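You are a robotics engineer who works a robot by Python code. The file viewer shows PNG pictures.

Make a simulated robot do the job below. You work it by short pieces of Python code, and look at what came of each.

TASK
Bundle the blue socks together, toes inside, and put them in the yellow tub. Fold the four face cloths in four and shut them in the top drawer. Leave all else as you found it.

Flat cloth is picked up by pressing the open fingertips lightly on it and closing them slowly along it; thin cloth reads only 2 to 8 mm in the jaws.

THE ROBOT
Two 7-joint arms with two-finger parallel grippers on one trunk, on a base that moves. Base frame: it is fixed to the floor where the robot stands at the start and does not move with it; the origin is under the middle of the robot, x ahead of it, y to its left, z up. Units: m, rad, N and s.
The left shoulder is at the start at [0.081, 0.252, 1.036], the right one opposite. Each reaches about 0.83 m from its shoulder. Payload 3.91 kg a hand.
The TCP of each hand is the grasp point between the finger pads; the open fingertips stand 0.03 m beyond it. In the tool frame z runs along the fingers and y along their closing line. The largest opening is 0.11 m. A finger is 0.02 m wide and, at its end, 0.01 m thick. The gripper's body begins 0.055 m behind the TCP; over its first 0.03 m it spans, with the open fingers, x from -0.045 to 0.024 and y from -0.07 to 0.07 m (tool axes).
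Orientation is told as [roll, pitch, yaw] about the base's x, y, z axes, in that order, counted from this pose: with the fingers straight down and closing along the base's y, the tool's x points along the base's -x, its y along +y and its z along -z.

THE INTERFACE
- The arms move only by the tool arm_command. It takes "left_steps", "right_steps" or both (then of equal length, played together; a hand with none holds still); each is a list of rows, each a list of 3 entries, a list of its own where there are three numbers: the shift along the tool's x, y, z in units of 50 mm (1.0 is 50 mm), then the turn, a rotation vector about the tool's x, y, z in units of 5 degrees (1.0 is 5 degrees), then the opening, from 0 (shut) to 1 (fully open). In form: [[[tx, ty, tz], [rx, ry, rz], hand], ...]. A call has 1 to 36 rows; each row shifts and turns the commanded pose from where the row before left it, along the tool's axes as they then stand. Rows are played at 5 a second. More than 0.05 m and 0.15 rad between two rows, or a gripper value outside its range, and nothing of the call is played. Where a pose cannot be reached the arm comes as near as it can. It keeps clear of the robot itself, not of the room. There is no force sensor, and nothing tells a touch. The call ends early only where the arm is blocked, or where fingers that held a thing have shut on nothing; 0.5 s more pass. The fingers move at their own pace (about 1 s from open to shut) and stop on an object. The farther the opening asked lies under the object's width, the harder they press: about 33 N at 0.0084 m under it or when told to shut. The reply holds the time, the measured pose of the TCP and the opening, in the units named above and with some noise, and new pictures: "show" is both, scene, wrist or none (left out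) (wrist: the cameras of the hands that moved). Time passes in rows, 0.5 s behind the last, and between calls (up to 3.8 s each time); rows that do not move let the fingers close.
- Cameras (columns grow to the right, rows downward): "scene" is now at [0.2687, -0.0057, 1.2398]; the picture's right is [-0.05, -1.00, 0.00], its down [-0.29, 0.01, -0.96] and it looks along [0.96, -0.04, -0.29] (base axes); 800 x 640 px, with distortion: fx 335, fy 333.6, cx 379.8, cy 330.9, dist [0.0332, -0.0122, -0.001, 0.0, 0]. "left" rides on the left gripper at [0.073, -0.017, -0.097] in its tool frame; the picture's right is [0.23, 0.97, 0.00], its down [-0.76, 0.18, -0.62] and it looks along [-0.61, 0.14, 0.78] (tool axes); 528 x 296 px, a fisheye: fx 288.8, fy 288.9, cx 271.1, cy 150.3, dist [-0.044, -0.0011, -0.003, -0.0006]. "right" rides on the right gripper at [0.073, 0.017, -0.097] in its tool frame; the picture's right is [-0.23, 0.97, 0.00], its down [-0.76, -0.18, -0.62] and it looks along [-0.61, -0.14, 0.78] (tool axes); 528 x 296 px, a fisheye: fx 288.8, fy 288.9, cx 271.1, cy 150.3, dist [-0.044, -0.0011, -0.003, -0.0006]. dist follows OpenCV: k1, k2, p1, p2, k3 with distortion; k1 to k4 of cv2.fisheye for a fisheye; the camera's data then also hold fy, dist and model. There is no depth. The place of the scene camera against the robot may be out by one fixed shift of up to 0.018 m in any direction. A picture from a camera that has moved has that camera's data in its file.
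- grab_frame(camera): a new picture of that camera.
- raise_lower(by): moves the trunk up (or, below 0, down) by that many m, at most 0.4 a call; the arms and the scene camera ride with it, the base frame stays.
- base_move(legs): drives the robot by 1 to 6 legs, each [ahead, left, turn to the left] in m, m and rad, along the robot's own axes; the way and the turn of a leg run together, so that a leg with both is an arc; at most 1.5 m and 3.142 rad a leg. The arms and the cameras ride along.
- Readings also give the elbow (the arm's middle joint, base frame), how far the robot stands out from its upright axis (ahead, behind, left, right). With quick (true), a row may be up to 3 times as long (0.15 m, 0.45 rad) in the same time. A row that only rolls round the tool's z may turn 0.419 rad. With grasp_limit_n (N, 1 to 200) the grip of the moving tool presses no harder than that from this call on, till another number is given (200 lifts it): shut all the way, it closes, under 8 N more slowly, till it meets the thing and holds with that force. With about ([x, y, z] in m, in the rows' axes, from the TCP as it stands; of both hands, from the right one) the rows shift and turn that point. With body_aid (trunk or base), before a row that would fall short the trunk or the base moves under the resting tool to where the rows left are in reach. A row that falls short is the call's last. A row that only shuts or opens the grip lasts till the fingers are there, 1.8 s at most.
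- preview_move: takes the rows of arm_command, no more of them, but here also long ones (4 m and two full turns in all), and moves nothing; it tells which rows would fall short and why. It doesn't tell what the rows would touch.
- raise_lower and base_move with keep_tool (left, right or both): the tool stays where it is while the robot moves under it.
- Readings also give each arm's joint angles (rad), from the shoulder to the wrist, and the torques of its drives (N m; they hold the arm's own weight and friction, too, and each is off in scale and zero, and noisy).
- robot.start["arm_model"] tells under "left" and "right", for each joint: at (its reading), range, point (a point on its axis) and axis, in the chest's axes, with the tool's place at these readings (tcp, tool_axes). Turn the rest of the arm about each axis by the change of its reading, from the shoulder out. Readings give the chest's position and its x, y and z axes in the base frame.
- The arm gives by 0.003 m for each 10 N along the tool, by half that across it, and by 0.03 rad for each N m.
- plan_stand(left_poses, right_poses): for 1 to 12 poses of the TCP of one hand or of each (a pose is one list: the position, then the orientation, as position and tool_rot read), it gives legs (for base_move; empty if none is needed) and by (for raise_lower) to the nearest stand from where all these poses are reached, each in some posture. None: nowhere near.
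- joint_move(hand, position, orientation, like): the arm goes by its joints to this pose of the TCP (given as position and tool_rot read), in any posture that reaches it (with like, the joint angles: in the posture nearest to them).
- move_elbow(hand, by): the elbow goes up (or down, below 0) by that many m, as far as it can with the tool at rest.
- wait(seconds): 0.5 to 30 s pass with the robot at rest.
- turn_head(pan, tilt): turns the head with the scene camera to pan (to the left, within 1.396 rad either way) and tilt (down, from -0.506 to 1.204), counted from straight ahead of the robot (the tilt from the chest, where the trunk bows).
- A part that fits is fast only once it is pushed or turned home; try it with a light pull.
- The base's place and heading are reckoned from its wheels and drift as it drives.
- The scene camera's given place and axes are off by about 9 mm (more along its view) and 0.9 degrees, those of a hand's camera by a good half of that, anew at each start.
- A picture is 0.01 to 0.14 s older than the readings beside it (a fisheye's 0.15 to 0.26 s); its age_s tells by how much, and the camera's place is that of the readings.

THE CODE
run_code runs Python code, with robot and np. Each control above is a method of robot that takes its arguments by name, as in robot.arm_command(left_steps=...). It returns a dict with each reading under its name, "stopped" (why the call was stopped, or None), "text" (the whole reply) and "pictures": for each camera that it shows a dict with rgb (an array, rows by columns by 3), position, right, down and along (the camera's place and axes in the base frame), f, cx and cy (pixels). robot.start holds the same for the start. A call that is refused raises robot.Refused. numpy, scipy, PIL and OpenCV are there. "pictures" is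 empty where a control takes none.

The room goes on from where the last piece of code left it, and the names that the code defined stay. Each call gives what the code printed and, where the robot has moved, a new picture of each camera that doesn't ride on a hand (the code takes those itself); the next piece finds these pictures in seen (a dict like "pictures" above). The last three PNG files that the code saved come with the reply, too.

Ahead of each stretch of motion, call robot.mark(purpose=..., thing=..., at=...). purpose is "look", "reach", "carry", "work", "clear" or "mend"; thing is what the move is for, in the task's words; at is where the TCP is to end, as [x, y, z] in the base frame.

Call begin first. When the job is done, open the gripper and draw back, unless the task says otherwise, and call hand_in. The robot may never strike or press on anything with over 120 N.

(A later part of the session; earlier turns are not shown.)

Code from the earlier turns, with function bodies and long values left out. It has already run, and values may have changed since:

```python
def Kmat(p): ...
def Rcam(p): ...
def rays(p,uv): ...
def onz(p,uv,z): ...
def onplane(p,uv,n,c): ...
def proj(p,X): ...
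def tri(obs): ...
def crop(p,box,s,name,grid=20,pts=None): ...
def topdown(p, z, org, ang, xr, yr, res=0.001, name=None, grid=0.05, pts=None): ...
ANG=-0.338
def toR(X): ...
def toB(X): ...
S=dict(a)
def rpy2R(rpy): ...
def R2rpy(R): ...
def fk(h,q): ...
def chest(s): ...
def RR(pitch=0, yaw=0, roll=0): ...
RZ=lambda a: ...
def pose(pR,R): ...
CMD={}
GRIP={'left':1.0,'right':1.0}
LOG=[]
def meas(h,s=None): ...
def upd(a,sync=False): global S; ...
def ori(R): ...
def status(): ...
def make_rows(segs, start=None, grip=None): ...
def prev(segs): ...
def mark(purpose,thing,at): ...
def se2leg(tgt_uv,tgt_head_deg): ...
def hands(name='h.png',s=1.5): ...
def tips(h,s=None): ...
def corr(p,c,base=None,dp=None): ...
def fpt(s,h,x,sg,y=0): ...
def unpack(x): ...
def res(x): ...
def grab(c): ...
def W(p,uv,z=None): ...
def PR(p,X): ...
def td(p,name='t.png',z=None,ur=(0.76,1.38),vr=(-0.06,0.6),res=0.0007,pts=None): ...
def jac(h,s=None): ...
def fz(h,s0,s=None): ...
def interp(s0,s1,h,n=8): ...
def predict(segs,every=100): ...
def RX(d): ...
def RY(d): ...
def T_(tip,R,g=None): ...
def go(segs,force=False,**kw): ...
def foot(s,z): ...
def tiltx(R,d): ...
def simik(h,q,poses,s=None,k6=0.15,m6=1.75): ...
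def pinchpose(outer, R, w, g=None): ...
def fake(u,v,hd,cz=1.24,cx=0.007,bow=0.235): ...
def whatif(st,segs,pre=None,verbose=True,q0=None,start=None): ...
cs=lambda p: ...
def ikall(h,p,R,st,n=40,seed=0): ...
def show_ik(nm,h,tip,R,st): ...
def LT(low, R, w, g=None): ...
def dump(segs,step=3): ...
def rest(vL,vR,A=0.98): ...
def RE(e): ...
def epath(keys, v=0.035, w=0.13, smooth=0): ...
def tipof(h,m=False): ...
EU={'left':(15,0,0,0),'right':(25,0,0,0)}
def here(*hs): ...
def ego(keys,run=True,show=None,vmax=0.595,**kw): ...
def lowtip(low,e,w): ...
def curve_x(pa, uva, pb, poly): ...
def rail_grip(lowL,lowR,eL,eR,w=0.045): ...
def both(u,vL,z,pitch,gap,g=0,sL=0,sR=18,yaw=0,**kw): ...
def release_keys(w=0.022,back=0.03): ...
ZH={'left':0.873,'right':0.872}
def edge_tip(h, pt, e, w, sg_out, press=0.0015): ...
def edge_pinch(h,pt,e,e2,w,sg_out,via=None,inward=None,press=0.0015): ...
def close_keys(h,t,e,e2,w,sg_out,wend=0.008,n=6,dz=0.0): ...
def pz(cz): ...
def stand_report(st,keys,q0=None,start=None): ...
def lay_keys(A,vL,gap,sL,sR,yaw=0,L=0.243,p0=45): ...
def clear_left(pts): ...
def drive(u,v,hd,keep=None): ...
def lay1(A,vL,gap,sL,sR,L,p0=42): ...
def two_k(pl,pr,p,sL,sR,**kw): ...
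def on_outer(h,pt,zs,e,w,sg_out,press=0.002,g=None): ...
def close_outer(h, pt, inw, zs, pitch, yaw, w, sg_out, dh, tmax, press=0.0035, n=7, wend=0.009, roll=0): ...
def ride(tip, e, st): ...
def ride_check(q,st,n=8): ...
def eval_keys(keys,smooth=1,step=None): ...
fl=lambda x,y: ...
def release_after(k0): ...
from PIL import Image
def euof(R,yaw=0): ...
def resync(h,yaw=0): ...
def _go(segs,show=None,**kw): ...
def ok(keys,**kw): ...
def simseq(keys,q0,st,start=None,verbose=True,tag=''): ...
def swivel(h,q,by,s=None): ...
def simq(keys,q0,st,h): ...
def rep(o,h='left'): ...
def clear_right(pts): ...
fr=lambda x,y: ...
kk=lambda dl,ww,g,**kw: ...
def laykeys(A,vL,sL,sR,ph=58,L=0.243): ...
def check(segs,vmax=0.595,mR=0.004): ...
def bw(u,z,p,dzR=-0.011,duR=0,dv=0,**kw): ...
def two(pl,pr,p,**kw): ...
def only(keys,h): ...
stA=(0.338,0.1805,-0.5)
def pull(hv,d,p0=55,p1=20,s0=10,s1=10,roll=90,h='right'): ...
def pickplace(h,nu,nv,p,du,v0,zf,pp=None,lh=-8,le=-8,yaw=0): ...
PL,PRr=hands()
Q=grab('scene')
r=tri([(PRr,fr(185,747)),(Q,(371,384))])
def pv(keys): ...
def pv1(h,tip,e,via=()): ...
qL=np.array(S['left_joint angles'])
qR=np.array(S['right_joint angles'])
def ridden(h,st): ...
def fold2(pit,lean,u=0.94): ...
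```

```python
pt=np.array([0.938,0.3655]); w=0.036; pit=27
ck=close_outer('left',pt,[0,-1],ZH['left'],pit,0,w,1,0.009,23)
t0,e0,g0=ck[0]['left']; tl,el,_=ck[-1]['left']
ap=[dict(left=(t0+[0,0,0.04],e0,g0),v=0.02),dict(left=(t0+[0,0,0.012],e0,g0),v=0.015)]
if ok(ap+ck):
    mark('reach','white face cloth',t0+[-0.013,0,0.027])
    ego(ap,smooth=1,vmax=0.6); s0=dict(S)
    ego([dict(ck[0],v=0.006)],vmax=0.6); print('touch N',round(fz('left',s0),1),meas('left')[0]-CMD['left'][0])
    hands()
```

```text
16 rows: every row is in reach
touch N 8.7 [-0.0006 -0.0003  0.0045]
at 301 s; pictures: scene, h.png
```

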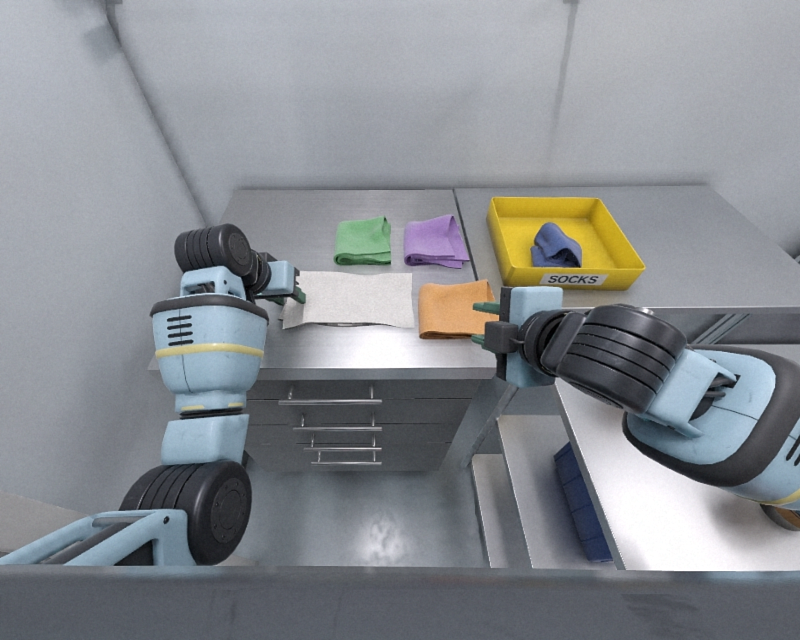

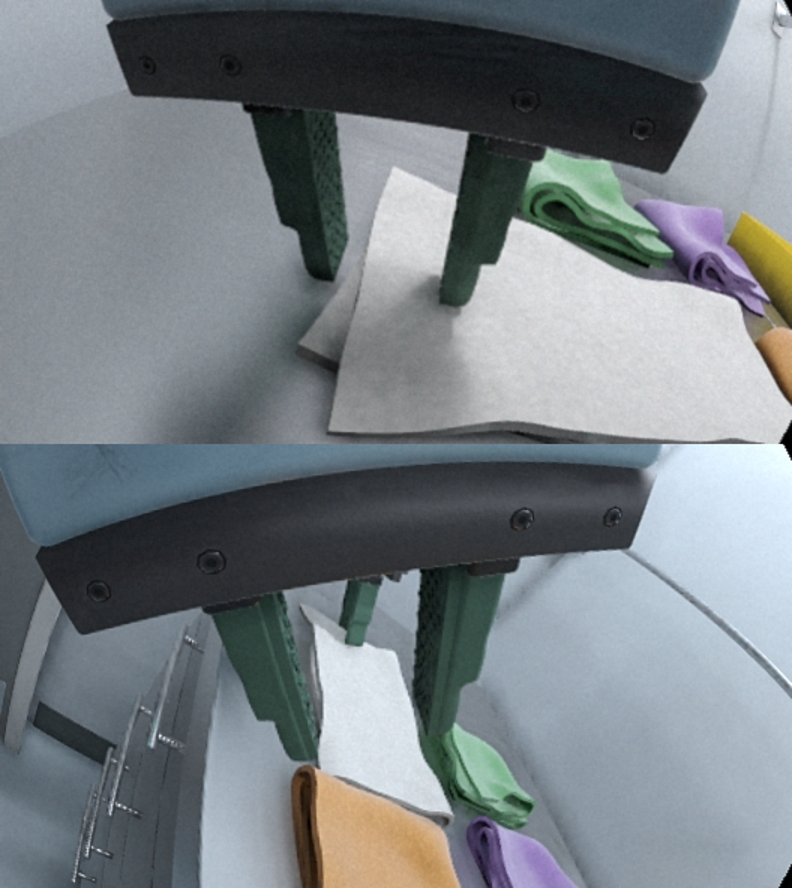

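```python
mark('work','white face cloth',tl+[-0.013,-0.008,0.067])
ego(ck[1:],vmax=0.6); print('w',S['left_gripper_width'],'N',round(fz('left',s0),1),meas('left')[0]-CMD['left'][0])
hands('a.png')
if S['left_gripper_width']>0.0058:
    ego([dict(left=(tl+[0.002,-0.02,0.04],el,0),v=0.015)],vmax=0.6); print('w',S['left_gripper_width'])
hands(); Q=grab('scene'); crop(Q,(250,240,450,360),5,'c.png')
```

```text
w 0.007 N 7.4 [-0.0009  0.0021  0.0051]
w 0.005
at 309 s; pictures: scene, a.png, h.png, c.png
```

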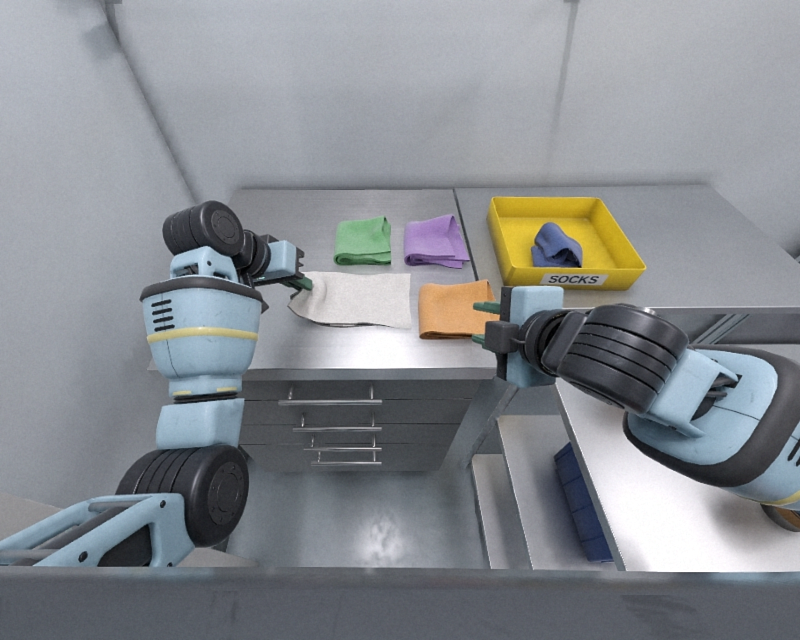

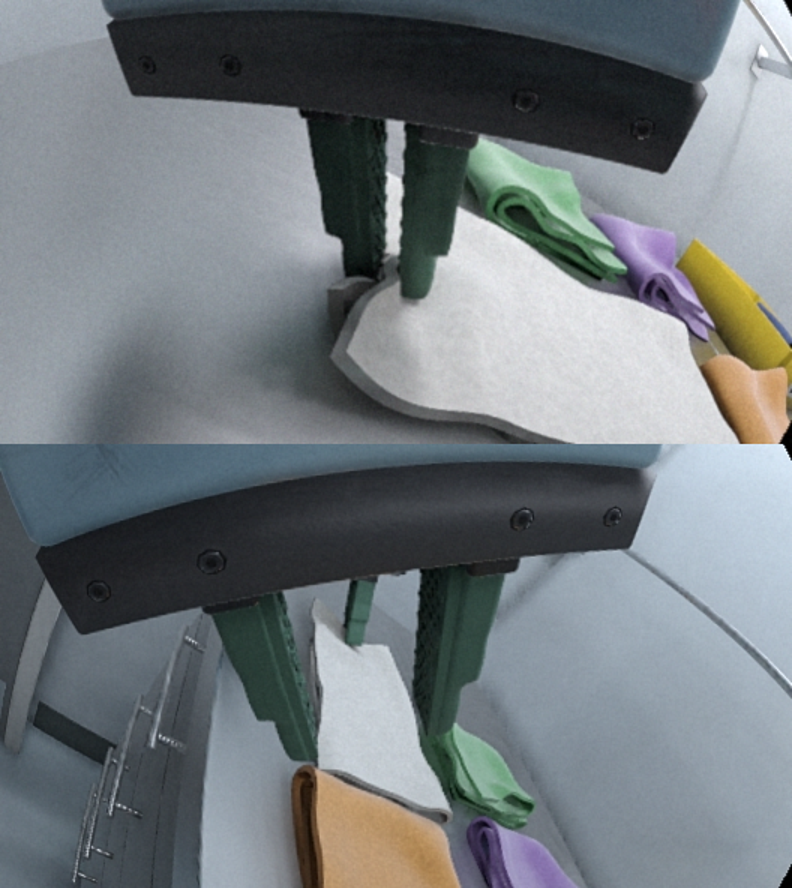

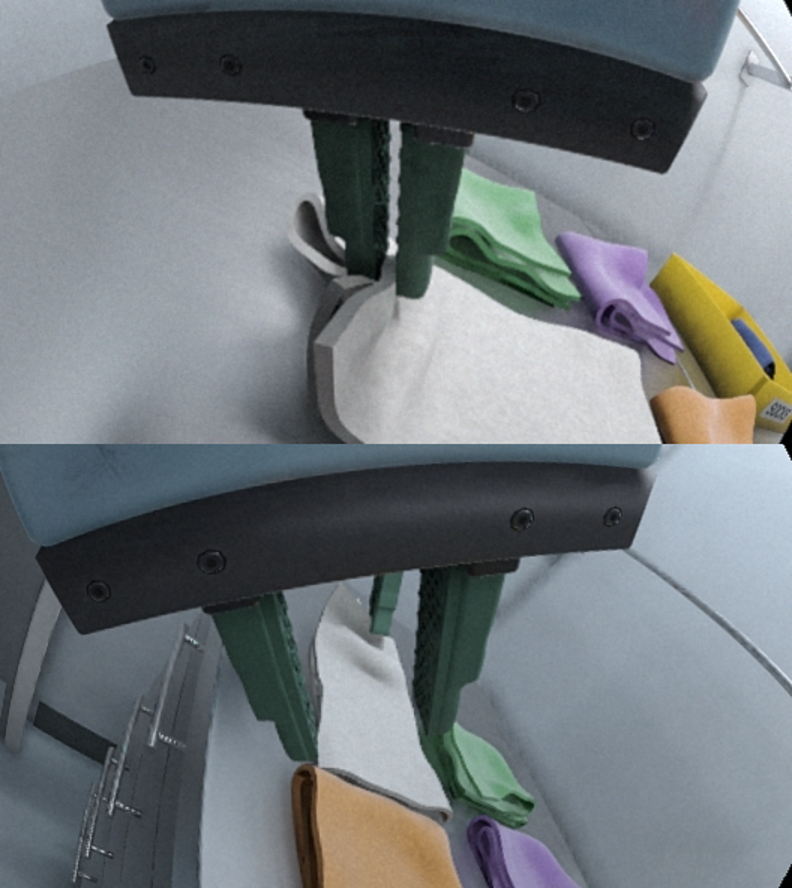

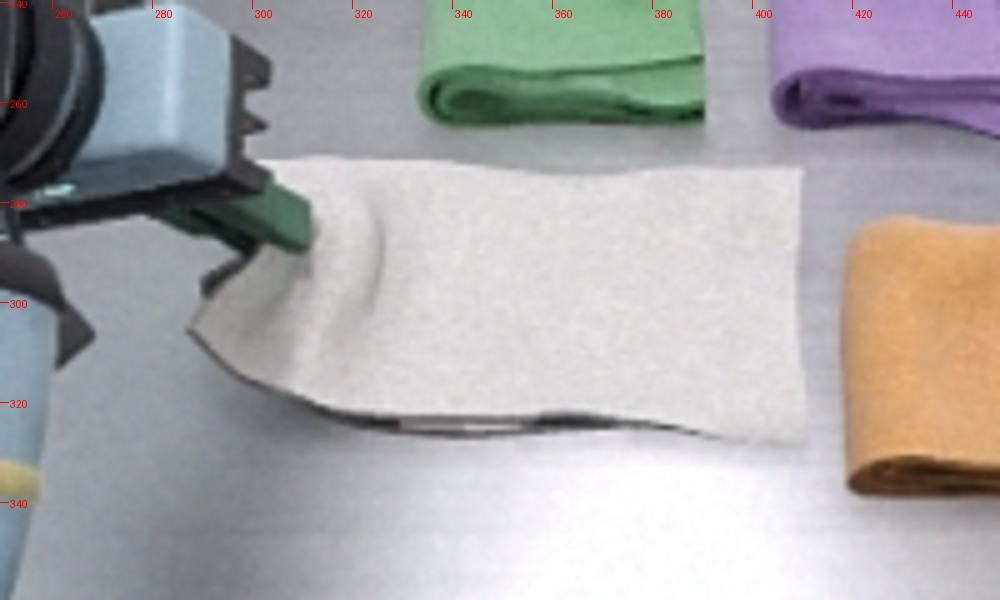

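```python
u=0.94
arc=[dict(left=([u,0.272,0.953],(pit,0,0,-14),0),right=([0.77,0.02,0.95],(50,0,90,14),0.33),v=0.018),dict(left=([u,0.222,0.958],(pit,0,0,-3),0),right=([0.745,0.02,0.925],(52,0,90,14),0.33),v=0.018),
     dict(left=([u,0.172,0.938],(pit,0,0,7),0),right=([0.73,0.03,0.91],(53,0,90,14),0.33),v=0.018),dict(left=([u,0.148,0.915],(pit,0,0,12),0),v=0.015)]
eval_keys(arc)
if ok(arc,smooth=1):
    mark('work','white face cloth',[u-0.013,0.142,0.941])
    ego(arc,smooth=1,vmax=0.6); print('w',S['left_gripper_width'])
hands(); Q=grab('scene'); crop(Q,(300,240,450,360),6,'c.png')
```

```text
clear [67, 67, 68, 68, 69, 70, 71, 72, 73, 73, 74, 74, 74]
left 13 rows; elbow end [0.6224 0.3129 1.0564] vmax 0.375 zmin 0.974 wrist [0.8422 0.1023 1.1067] q [ 1.13 -0.31 -0.73  0.98 -0.08 -1.64  0.77] err 0.0001
right 13 rows; elbow end [ 0.4299 -0.3007  1.0003] vmax -0.290 zmin 1.000 wrist [ 0.5595 -0.0232  1.0385] q [ 0.44  0.83 -0.93  2.43 -0.1  -1.18 -0.42] err 0.0002
13 rows: every row is in reach
STOPPED: stopped in row 1 (left hand): the arm was blocked; the commanded pose is now the measured one
w 0.005
at 311 s; pictures: scene, h.png, c.png
```

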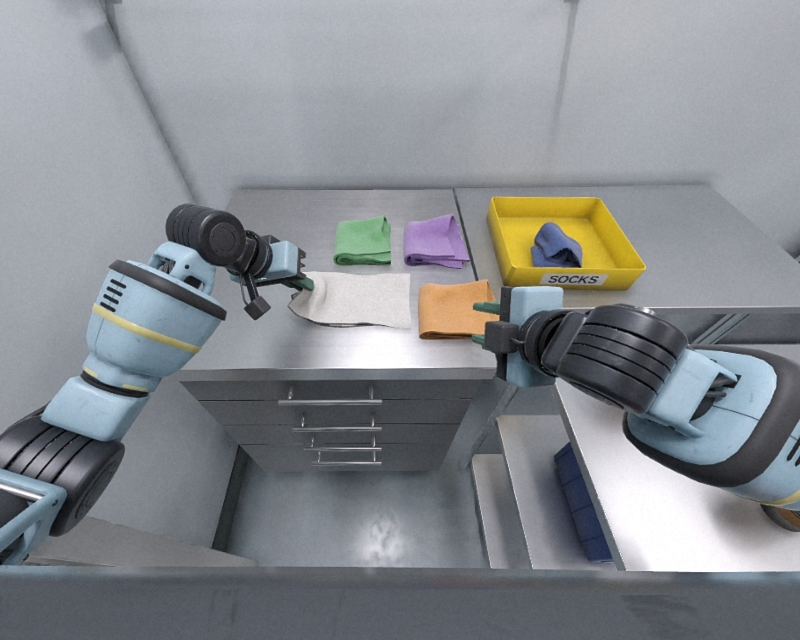

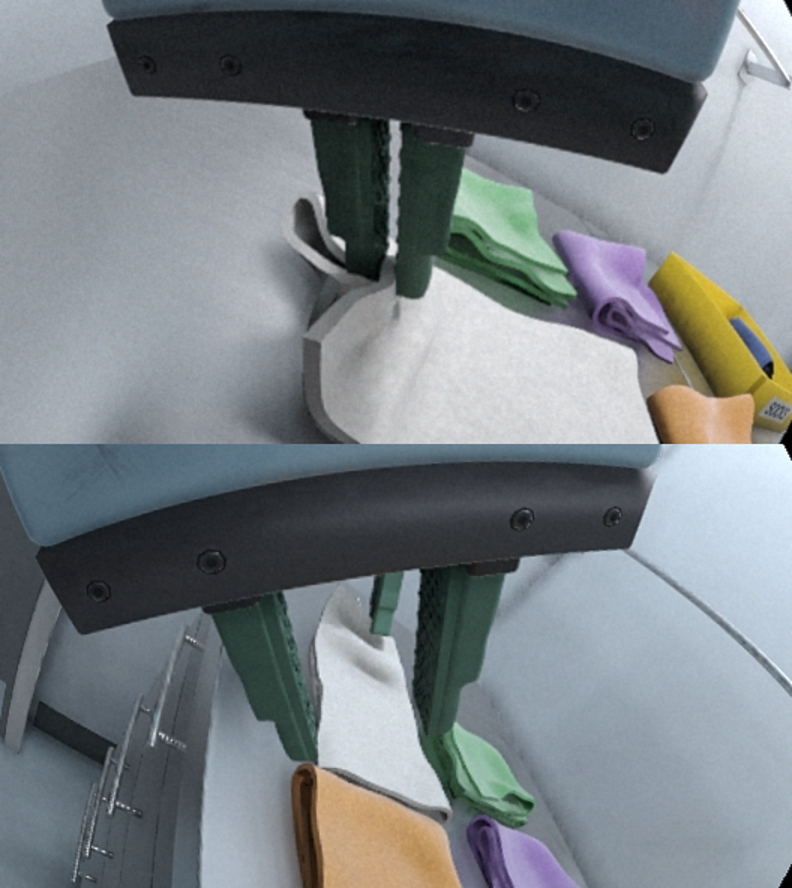

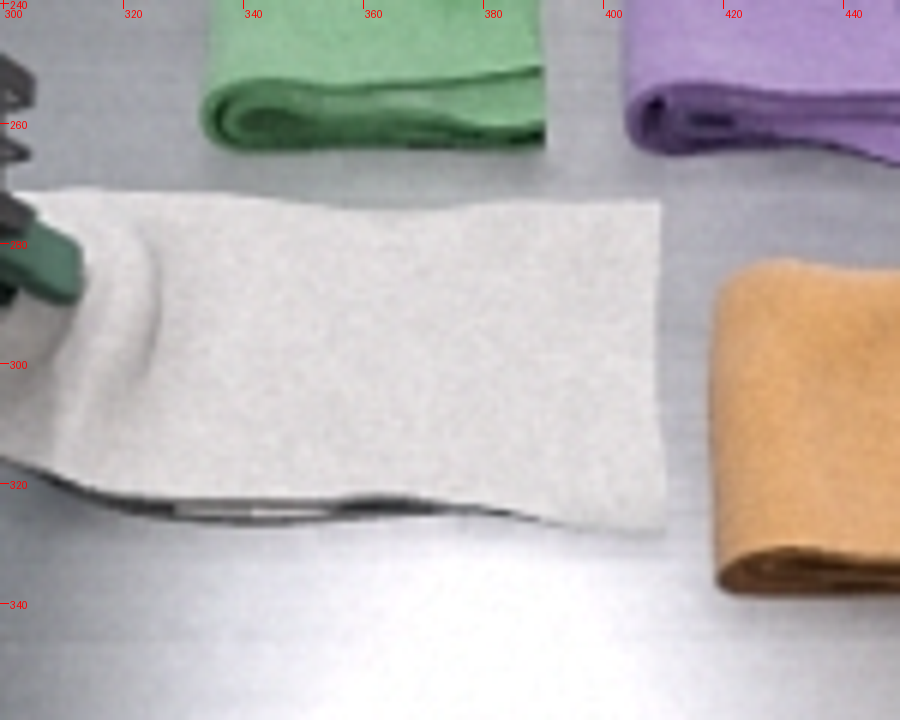

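```python
print(S['text']); status()
for l in LOG[-3:]: print(l['t'],toR(l['left_elbow']),np.round(l['left_joint angles'],2),l['left_joint torques'])
c,Rc=chest(S); pts=toR(c+fk('left',S['left_joint angles'])[2]@Rc.T); print(pts[[1,3,5]],clear_left(pts))
Image.fromarray(Q['rgb']).crop((0,380,300,600)).resize((1200,880),Image.BICUBIC).save('c.png')
```

```text
t: 311.1
left_position: [0.9802, -0.0023, 0.942]
left_tool_rot: [-0.405, -0.471, -0.335]
left_gripper_width: 0.005
left_joint angles: [0.878, 0.293, -0.45, 1.546, 0.703, -1.412, 0.4]
left_joint torques: [15.66, 2.97, 4.24, 5.88, 0.23, 0.45, 0.09]
left_elbow: [0.7189, 0.2939, 0.992]
right_position: [0.741, -0.2365, 0.9995]
right_tool_rot: [-0.852, -0.16, 1.421]
right_gripper_width: 0.036
right_joint angles: [0.773, 0.763, -0.831, 2.354, 0.354, -1.356, -0.546]
right_joint torques: [10.75, 4.54, 5.44, 3.03, -0.52, 0.42, 0.1]
right_elbow: [0.3872, -0.439, 1.025]
left joints allow a turn about the tool's z of: [3.84, -2.618]
right joints allow a turn about the tool's z of: [2.618, -3.665]
trunk travel left (down, up): [-0.487, 0.027]
robot x, y, heading: [0.3788, 0.0583, -0.347]
stands out: [0.61, 0.28, 0.41, 0.54]
chest position: [0.3858, 0.0557, 1.2389]
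chest axes: [[0.9156, -0.3257, -0.2356], [0.3353, 0.9421, 0.0005], [0.2218, -0.0795, 0.9718]]
head pan, tilt: [0.0, 0.899]
stopped in row 1 (left hand): the arm was blocked; the commanded pose is now the measured one
t 311.1 base [0.338  0.1806] head -0.5 chest [0.3455 0.1805 1.2389] bow 0.24 out [0.61, 0.28, 0.41, 0.54] trunk [-0.487, 0.027]
left [0.9255 0.3229 0.942 ] fing [ 0.42 -0.39 -0.82] close [ 0.18  0.92 -0.35] w 0.005 elb [0.5808 0.5157 0.992 ] q [ 0.88  0.29 -0.45  1.55  0.7  -1.41  0.4 ] cmd-meas [0. 0. 0.]
right [0.7775 0.0226 0.9995] fing [ 0.72  0.24 -0.65] close [-0.67 -0.01 -0.74] w 0.036 elb [ 0.5109 -0.2858  1.025 ] q [ 0.77  0.76 -0.83  2.35  0.35 -1.36 -0.55] cmd-meas [0. 0. 0.]
308.1 [0.554  0.3779 0.9641] [ 0.76 -0.18  0.18  1.51  0.21 -1.58 -0.16] [11.85, -2.59, -3.1, 2.94, 0.65, -0.07, 0.11]
309.2 [0.5652 0.379  0.9719] [ 0.8  -0.17  0.1   1.55  0.22 -1.65 -0.06] [17.12, -1.48, -1.41, 6.84, 0.57, 0.3, 0.1]
311.1 [0.5808 0.5157 0.992 ] [ 0.88  0.29 -0.45  1.55  0.7  -1.41  0.4 ] [15.66, 2.97, 4.24, 5.88, 0.23, 0.45, 0.09]
[[0.3659 0.4324 1.2343]
 [0.5805 0.5153 0.9919]
 [0.8457 0.3975 1.0969]] -0.01444385539445002
at 311 s; pictures: c.png
```

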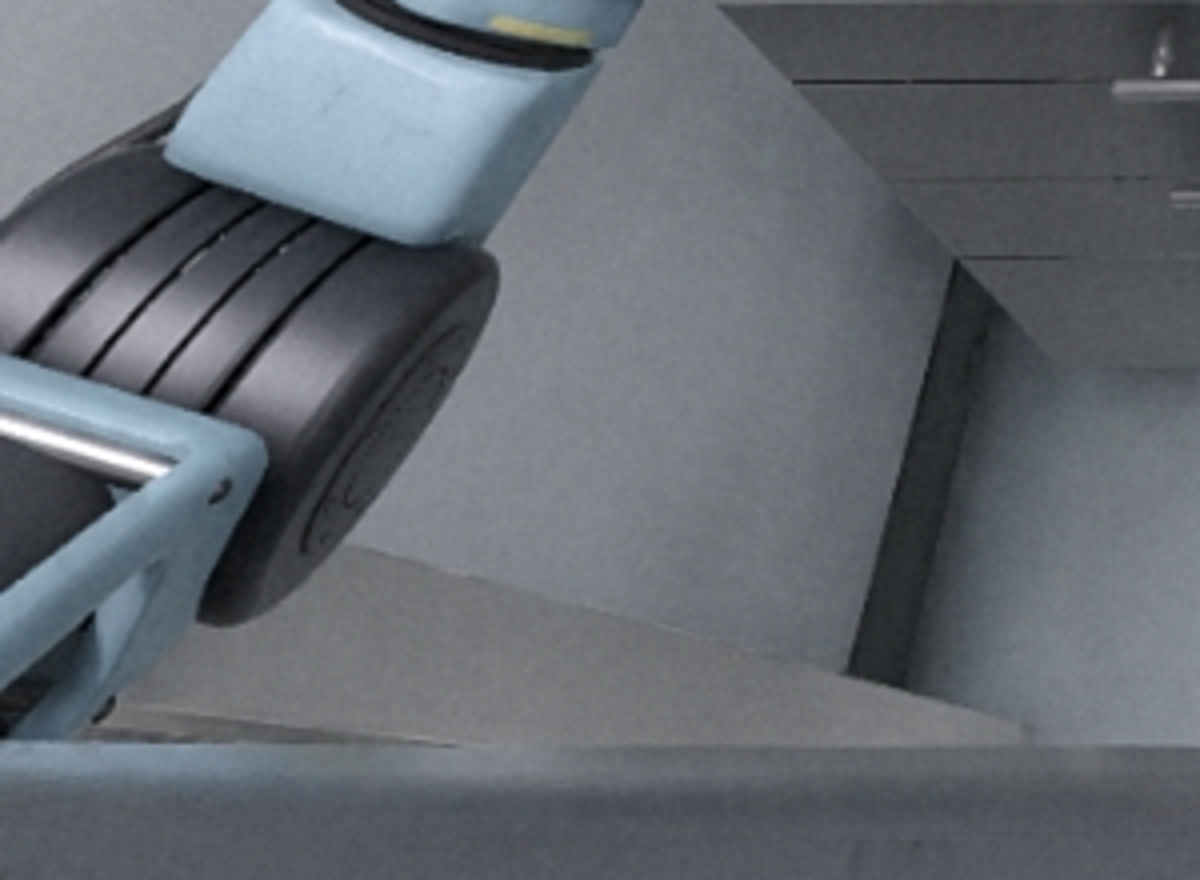

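```python
PL,PRr=hands()
Image.fromarray(PL['rgb'][::-1,::-1]).crop((170,110,330,296)).resize((800,930),Image.BICUBIC).save('c.png')
print(EU)
arc=[dict(left=([u,0.272,0.953],(pit,0,0,-14),0),v=0.018),dict(left=([u,0.222,0.958],(pit,0,0,-3),0),v=0.018),
     dict(left=([u,0.172,0.938],(pit,0,0,7),0),v=0.018),dict(left=([u,0.148,0.915],(pit,0,0,12),0),v=0.015),dict(left=([u,0.135,0.903],(pit,0,0,14),0),v=0.015)]
o=simq([here('left')]+arc,S['left_joint angles'],stA,'left')
for x in o: print(np.round(x[0],2),np.round(x[1][3],3),int(1000*clear_left(x[1])))
```

```text
{'left': (np.float64(27.051834083975425), 0, np.float64(0.1665560521921411), np.float64(-23.126704446341723)), 'right': (np.float64(47.90936547882609), 0, np.float64(90.31976655291491), np.float64(14.11461755605065))}
[ 0.87  0.3  -0.44  1.55  0.71 -1.41  0.4 ] [0.58  0.515 0.993] -13
[ 0.91  0.27 -0.48  1.56  0.64 -1.46  0.46] [0.59  0.505 0.998] -1
[ 0.95  0.24 -0.52  1.57  0.58 -1.51  0.52] [0.6   0.493 1.005] 12
[ 0.99  0.21 -0.56  1.56  0.53 -1.57  0.57] [0.611 0.481 1.013] 25
[ 1.02  0.16 -0.61  1.54  0.45 -1.6   0.62] [0.619 0.464 1.018] 34
[ 1.05  0.11 -0.67  1.5   0.39 -1.64  0.67] [0.626 0.447 1.025] 41
[ 1.09  0.06 -0.71  1.45  0.33 -1.67  0.72] [0.633 0.428 1.034] 48
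[ 1.11  0.01 -0.76  1.38  0.27 -1.68  0.75] [0.636 0.409 1.039] 55
[ 1.14 -0.05 -0.8   1.3   0.22 -1.69  0.79] [0.639 0.389 1.046] 60
[ 1.16 -0.12 -0.84  1.2   0.18 -1.68  0.82] [0.641 0.367 1.055] 66
[ 1.17 -0.15 -0.86  1.13  0.16 -1.67  0.84] [0.64  0.356 1.059] 68
[ 1.19 -0.18 -0.89  1.07  0.14 -1.66  0.86] [0.64  0.344 1.063] 71
[ 1.2  -0.22 -0.91  0.99  0.13 -1.64  0.89] [0.64  0.332 1.069] 73
[ 1.22 -0.25 -0.94  0.93  0.14 -1.61  0.91] [0.64  0.323 1.075] 74
[ 1.24 -0.28 -0.97  0.86  0.15 -1.59  0.93] [0.639 0.313 1.082] 75
at 311 s; pictures: h.png, c.png
```

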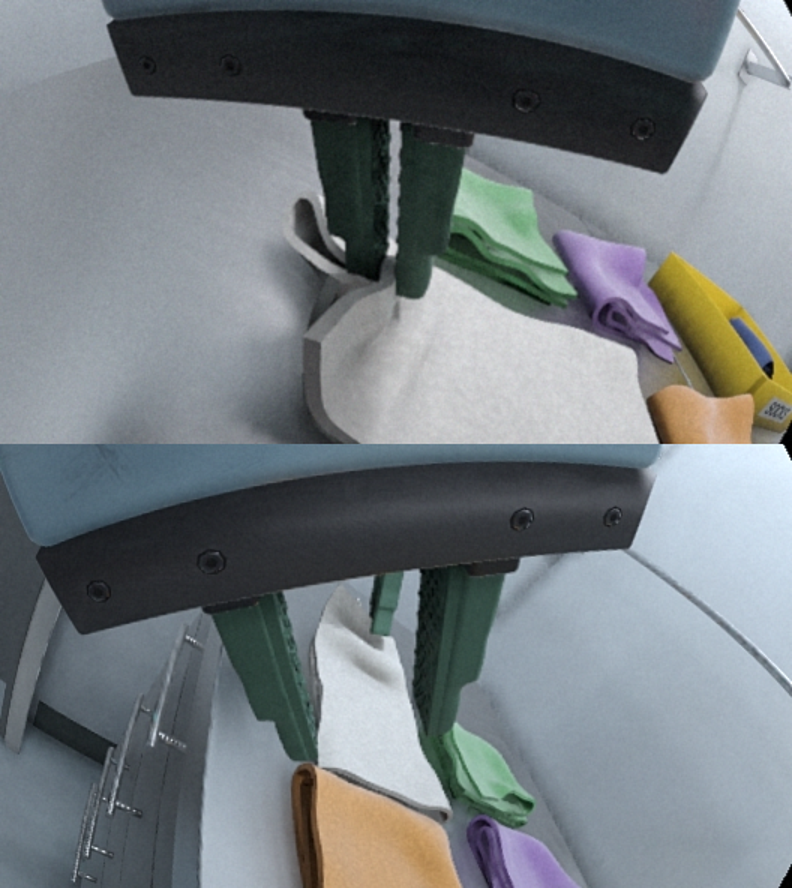

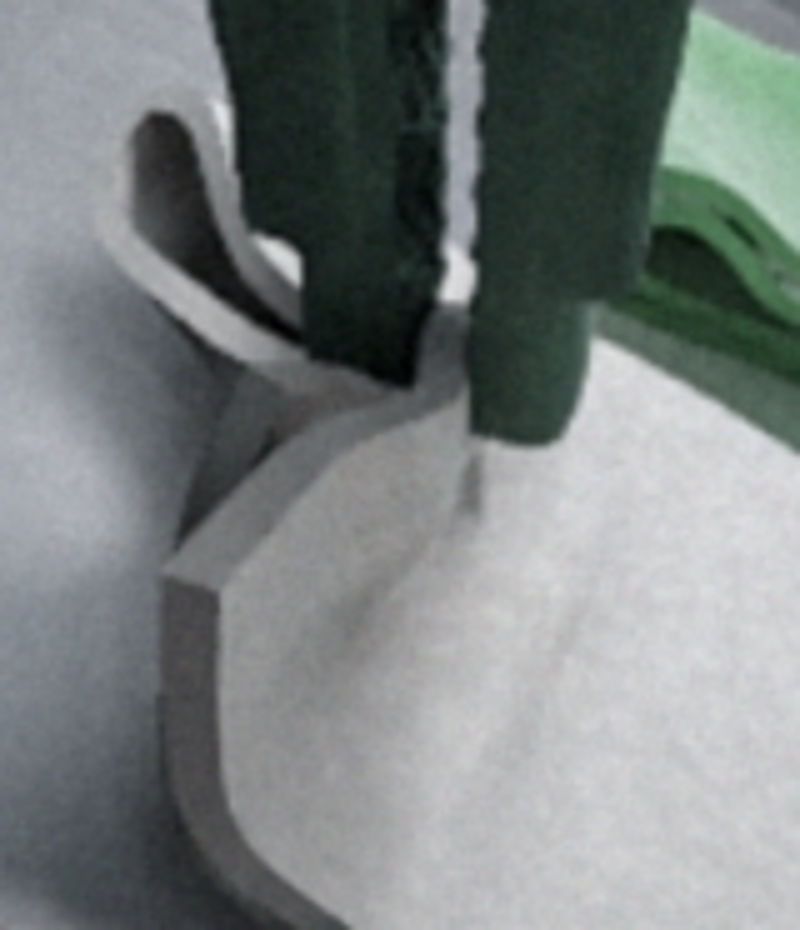

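```python
def ego2(keys,**kw):
    hs=[h for h in('left','right') if any(h in k for k in keys)]
    a=_go(ego(keys,run=False,**kw))
    if not a['stopped']:
        for h in hs: EU[h]=[k[h][1] for k in keys if h in k][-1]
    return a
keys=[dict(arc[0],right=([0.765,0.02,0.945],(50,0,90,14),0.33)),dict(arc[1],right=([0.735,0.02,0.92],(53,0,90,14),0.33))]
mark('work','white face cloth',[u-0.013,0.224,0.985])
ego2(keys,smooth=1); status()
hands(); Q=grab('scene'); crop(Q,(280,240,430,360),6,'c.png')
```

```text
t 313.0 base [0.3381 0.1805] head -0.5 chest [0.3454 0.181  1.2389] bow 0.24 out [0.61, 0.28, 0.32, 0.57] trunk [-0.487, 0.027]
left [0.9263 0.2232 0.985 ] fing [ 0.45 -0.06 -0.89] close [ 0.02  1.   -0.05] w 0.0032 elb [0.6323 0.4267 1.0329] q [ 1.09  0.04 -0.71  1.44  0.32 -1.67  0.71] cmd-meas [ 0.0001  0.0004 -0.0003]
right [0.7117 0.0131 0.9378] fing [ 0.78  0.25 -0.58] close [-0.6 -0.  -0.8] w 0.036 elb [ 0.4321 -0.3094  1.01  ] q [ 0.46  0.87 -0.9   2.44 -0.05 -1.17 -0.43] cmd-meas [ 0.     -0.0004 -0.0003]
at 313 s; pictures: scene, h.png, c.png
```

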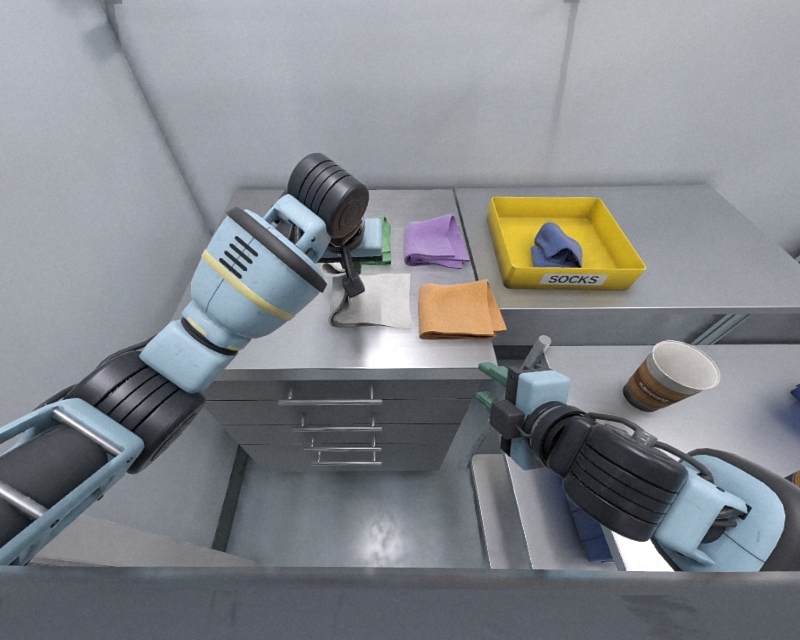

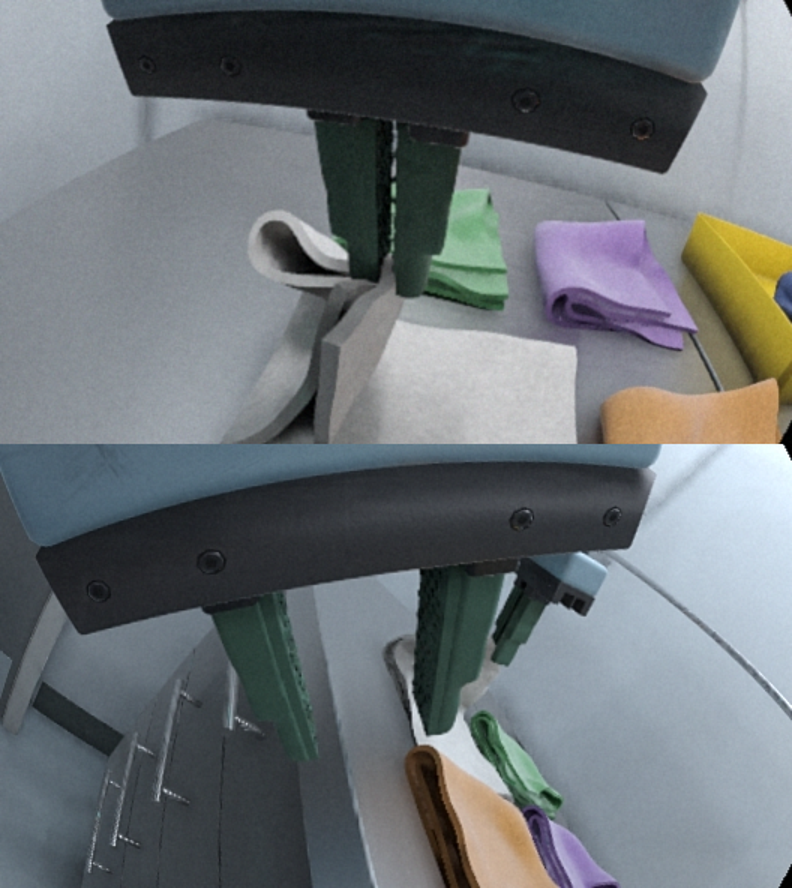

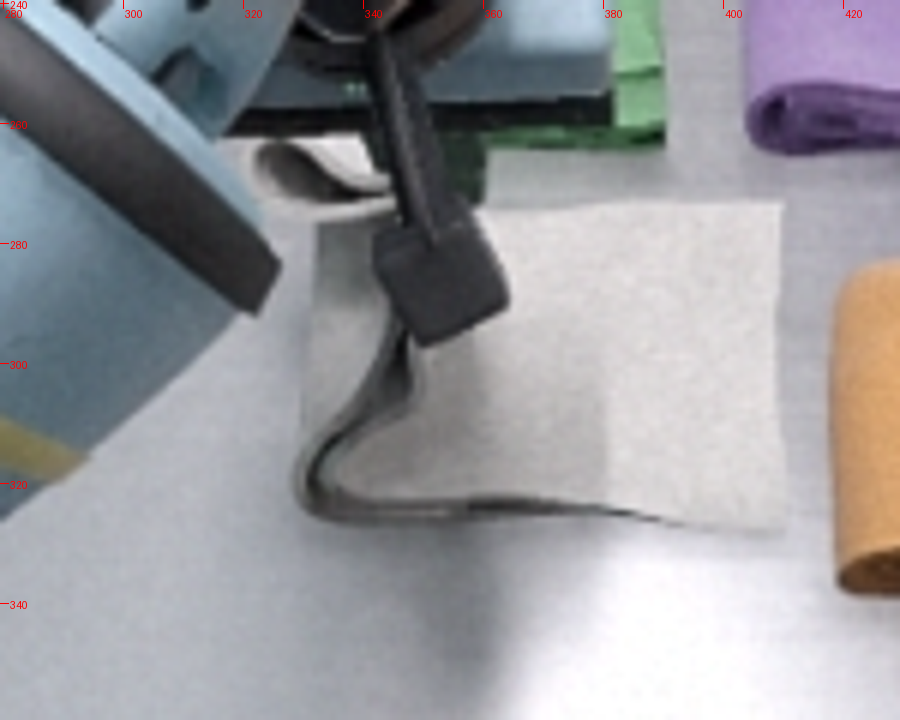

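```python
mark('work','white face cloth',[u-0.013,0.144,0.941])
ego([dict(left=([u,0.175,0.94],(pit,0,0,5),0),v=0.016),dict(left=([u,0.152,0.918],(pit,0,0,9),0),v=0.014)],smooth=1,vmax=0.6); status()
hands(); Q=grab('scene'); crop(Q,(300,240,450,360),6,'c.png')
```

```text
t 314.8 base [0.3381 0.1805] head -0.5 chest [0.3455 0.1808 1.2389] bow 0.24 out [0.61, 0.28, 0.32, 0.57] trunk [-0.487, 0.027]
left [0.9269 0.1467 0.9443] fing [ 0.45  0.15 -0.88] close [-0.07  0.99  0.14] w 0.0032 elb [0.6363 0.3426 1.06  ] q [ 1.18 -0.2  -0.87  1.05  0.12 -1.63  0.85] cmd-meas [-0.0004  0.0006  0.0001]
right [0.7117 0.0131 0.9378] fing [ 0.78  0.25 -0.58] close [-0.6 -0.  -0.8] w 0.036 elb [ 0.4321 -0.3094  1.01  ] q [ 0.46  0.87 -0.9   2.44 -0.05 -1.17 -0.43] cmd-meas [ 0.     -0.0004 -0.0003]
at 315 s; pictures: scene, h.png, c.png
```

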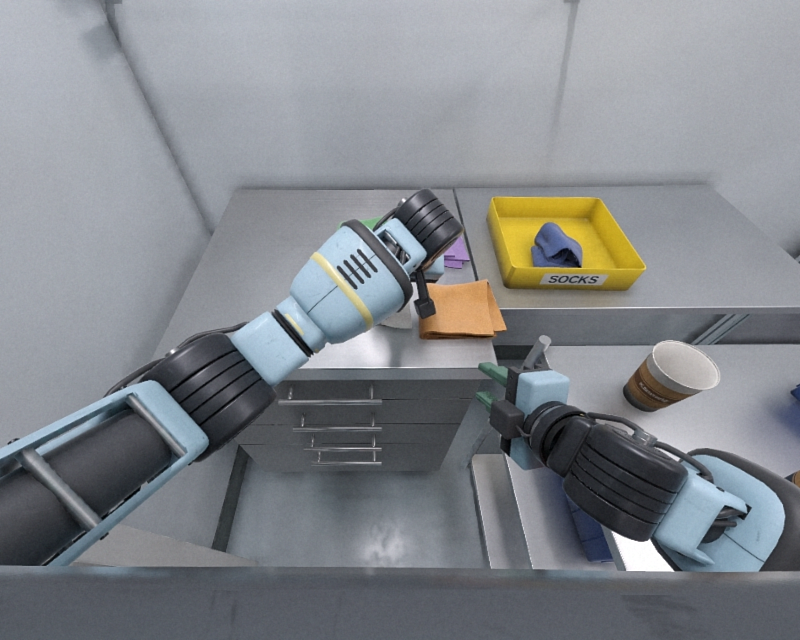

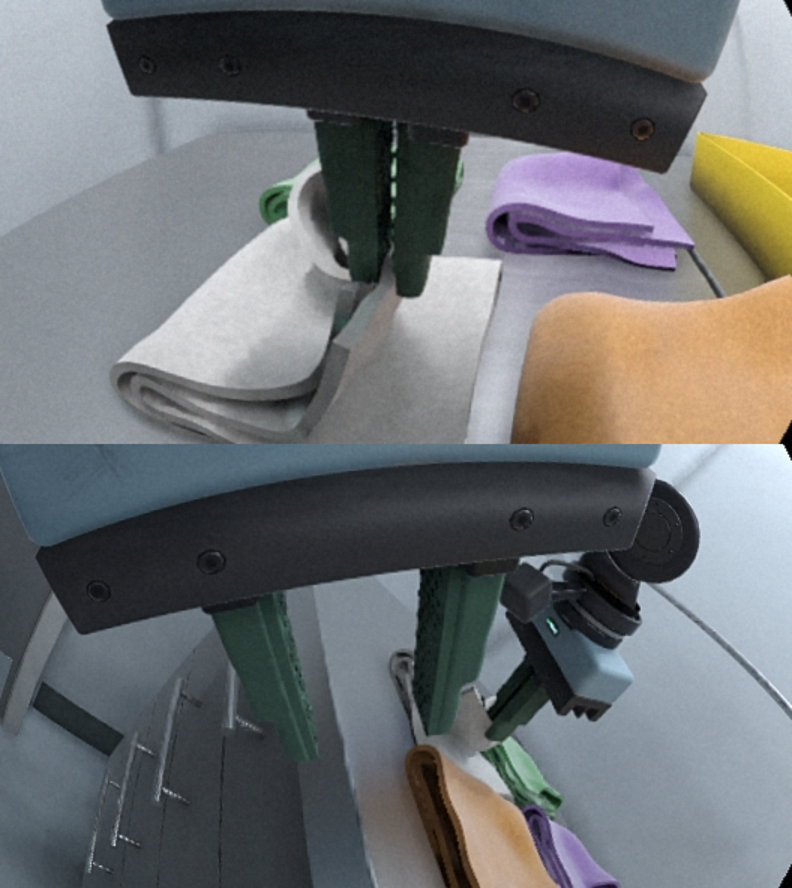

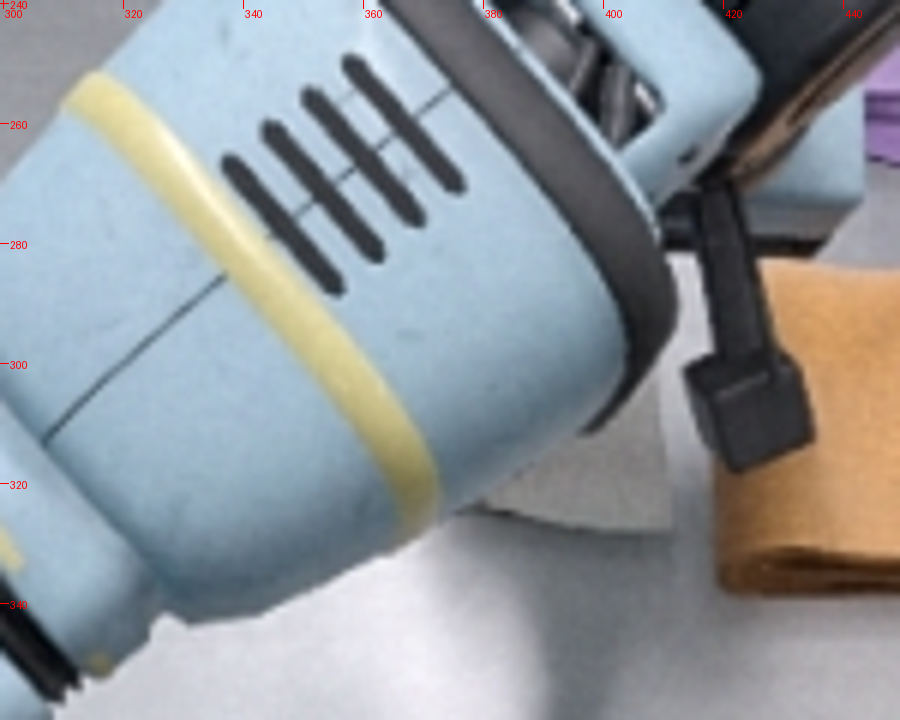

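```python
PL,PRr=hands()
print('nose',W(PL,[fl(112,375),fl(200,305),fl(280,228)],0.885)); print('right edge',W(PL,[fl(502,262),fl(470,430)],0.879))
keys=[dict(left=([u,0.133,0.904],(pit,0,0,13),0),v=0.01)]
o=simq([here('left')]+keys+[dict(left=([u,0.124,0.905],(pit,0,0,11),0))],S['left_joint angles'],stA,'left'); print(rep(o))
if ok(keys):
    ego(keys,vmax=0.6); status()
hands()
```

```text
nose [[0.8814 0.2522 0.885 ]
 [0.9399 0.2449 0.885 ]
 [1.029  0.2472 0.885 ]]
right edge [[1.0248 0.1109 0.879 ]
 [0.9066 0.1158 0.879 ]]
clear 0.072 end [0.64 0.32 1.08] v[0.31 0.34] zmin 1.06 q2[-0.27 -0.18] q4[0.87 1.07] q6[-1.63 -1.56] err 0.0001
3 rows: every row is in reach
t 315.9 base [0.3381 0.1805] head -0.5 chest [0.3453 0.181  1.2389] bow 0.24 out [0.61, 0.28, 0.32, 0.57] trunk [-0.487, 0.027]
left [0.9272 0.1254 0.9305] fing [ 0.44  0.22 -0.87] close [-0.1   0.98  0.2 ] w 0.0032 elb [0.6331 0.3094 1.0777] q [ 1.22 -0.3  -0.9   0.85  0.08 -1.58  0.89] cmd-meas [-0.0004  0.0008 -0.0005]
right [0.7117 0.0132 0.9378] fing [ 0.78  0.25 -0.58] close [-0.6 -0.  -0.8] w 0.036 elb [ 0.4321 -0.3094  1.01  ] q [ 0.46  0.87 -0.9   2.44 -0.05 -1.17 -0.43] cmd-meas [ 0.0001 -0.0005 -0.0003]
at 316 s; pictures: scene, h.png
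```

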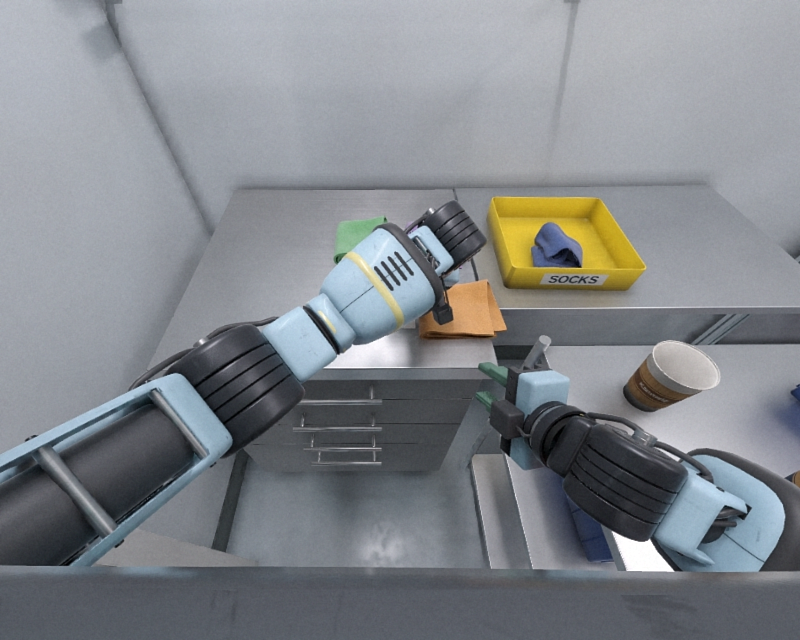

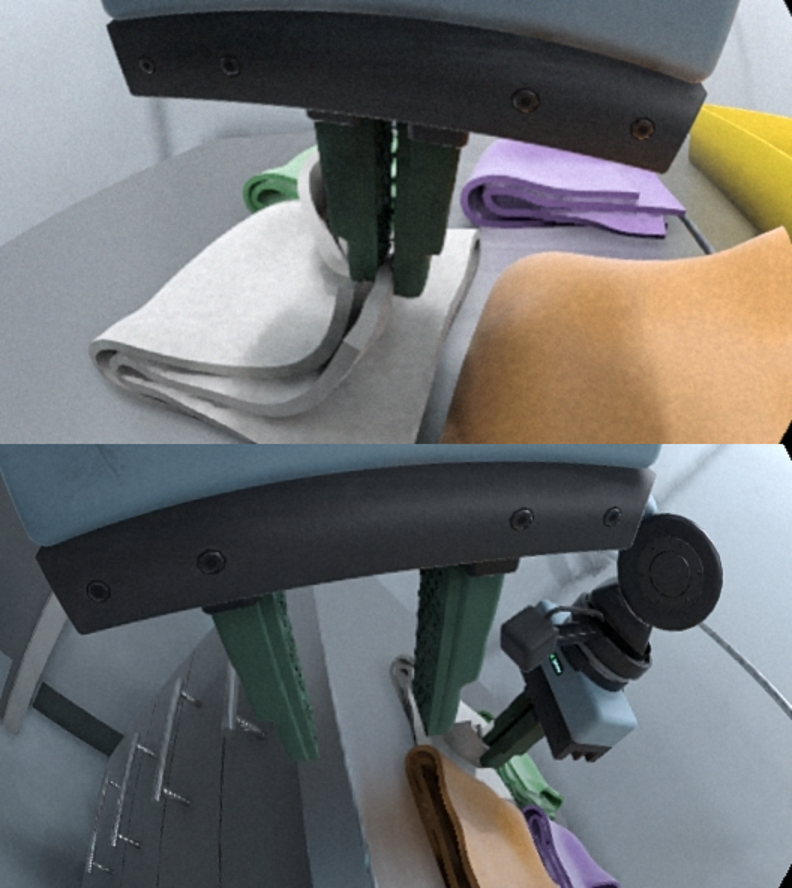

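```python
keys=[dict(left=([u,0.124,0.905],(pit,0,0,9),0.22),n=4),dict(left=([u-0.002,0.116,0.92],(pit,0,0,4),0.3),v=0.008),dict(left=([u-0.005,0.125,0.965],(pit-3,0,0,-6),0.42),v=0.02)]
o=simq([here('left')]+keys,S['left_joint angles'],stA,'left'); print(rep(o))
if ok(keys):
    mark('clear','white face cloth',[u-0.017,0.128,0.99])
    ego(keys,vmax=0.6); status()
hands(); Q=grab('scene'); crop(Q,(300,240,450,360),6,'c.png')
```

```text
clear 0.063 end [0.66 0.38 1.08] v[0.31 0.38] zmin 1.08 q2[-0.28 -0.09] q4[0.87 1.21] q6[-1.59 -1.54] err 0.0000
10 rows: every row is in reach
t 318.5 base [0.3381 0.1805] head -0.5 chest [0.3455 0.1812 1.2389] bow 0.24 out [0.61, 0.28, 0.32, 0.57] trunk [-0.487, 0.027]
left [0.9234 0.1287 0.9921] fing [ 0.41 -0.11 -0.91] close [ 0.04  0.99 -0.1 ] w 0.046 elb [0.6412 0.3558 1.0621] q [ 1.18 -0.17 -0.74  1.2   0.31 -1.62  0.77] cmd-meas [-0.0005 -0.0005  0.0002]
right [0.7116 0.0133 0.9377] fing [ 0.77  0.25 -0.58] close [-0.6 -0.  -0.8] w 0.036 elb [ 0.4321 -0.3094  1.01  ] q [ 0.46  0.87 -0.9   2.44 -0.05 -1.17 -0.43] cmd-meas [ 0.0001 -0.0006 -0.0002]
at 318 s; pictures: scene, h.png, c.png
```

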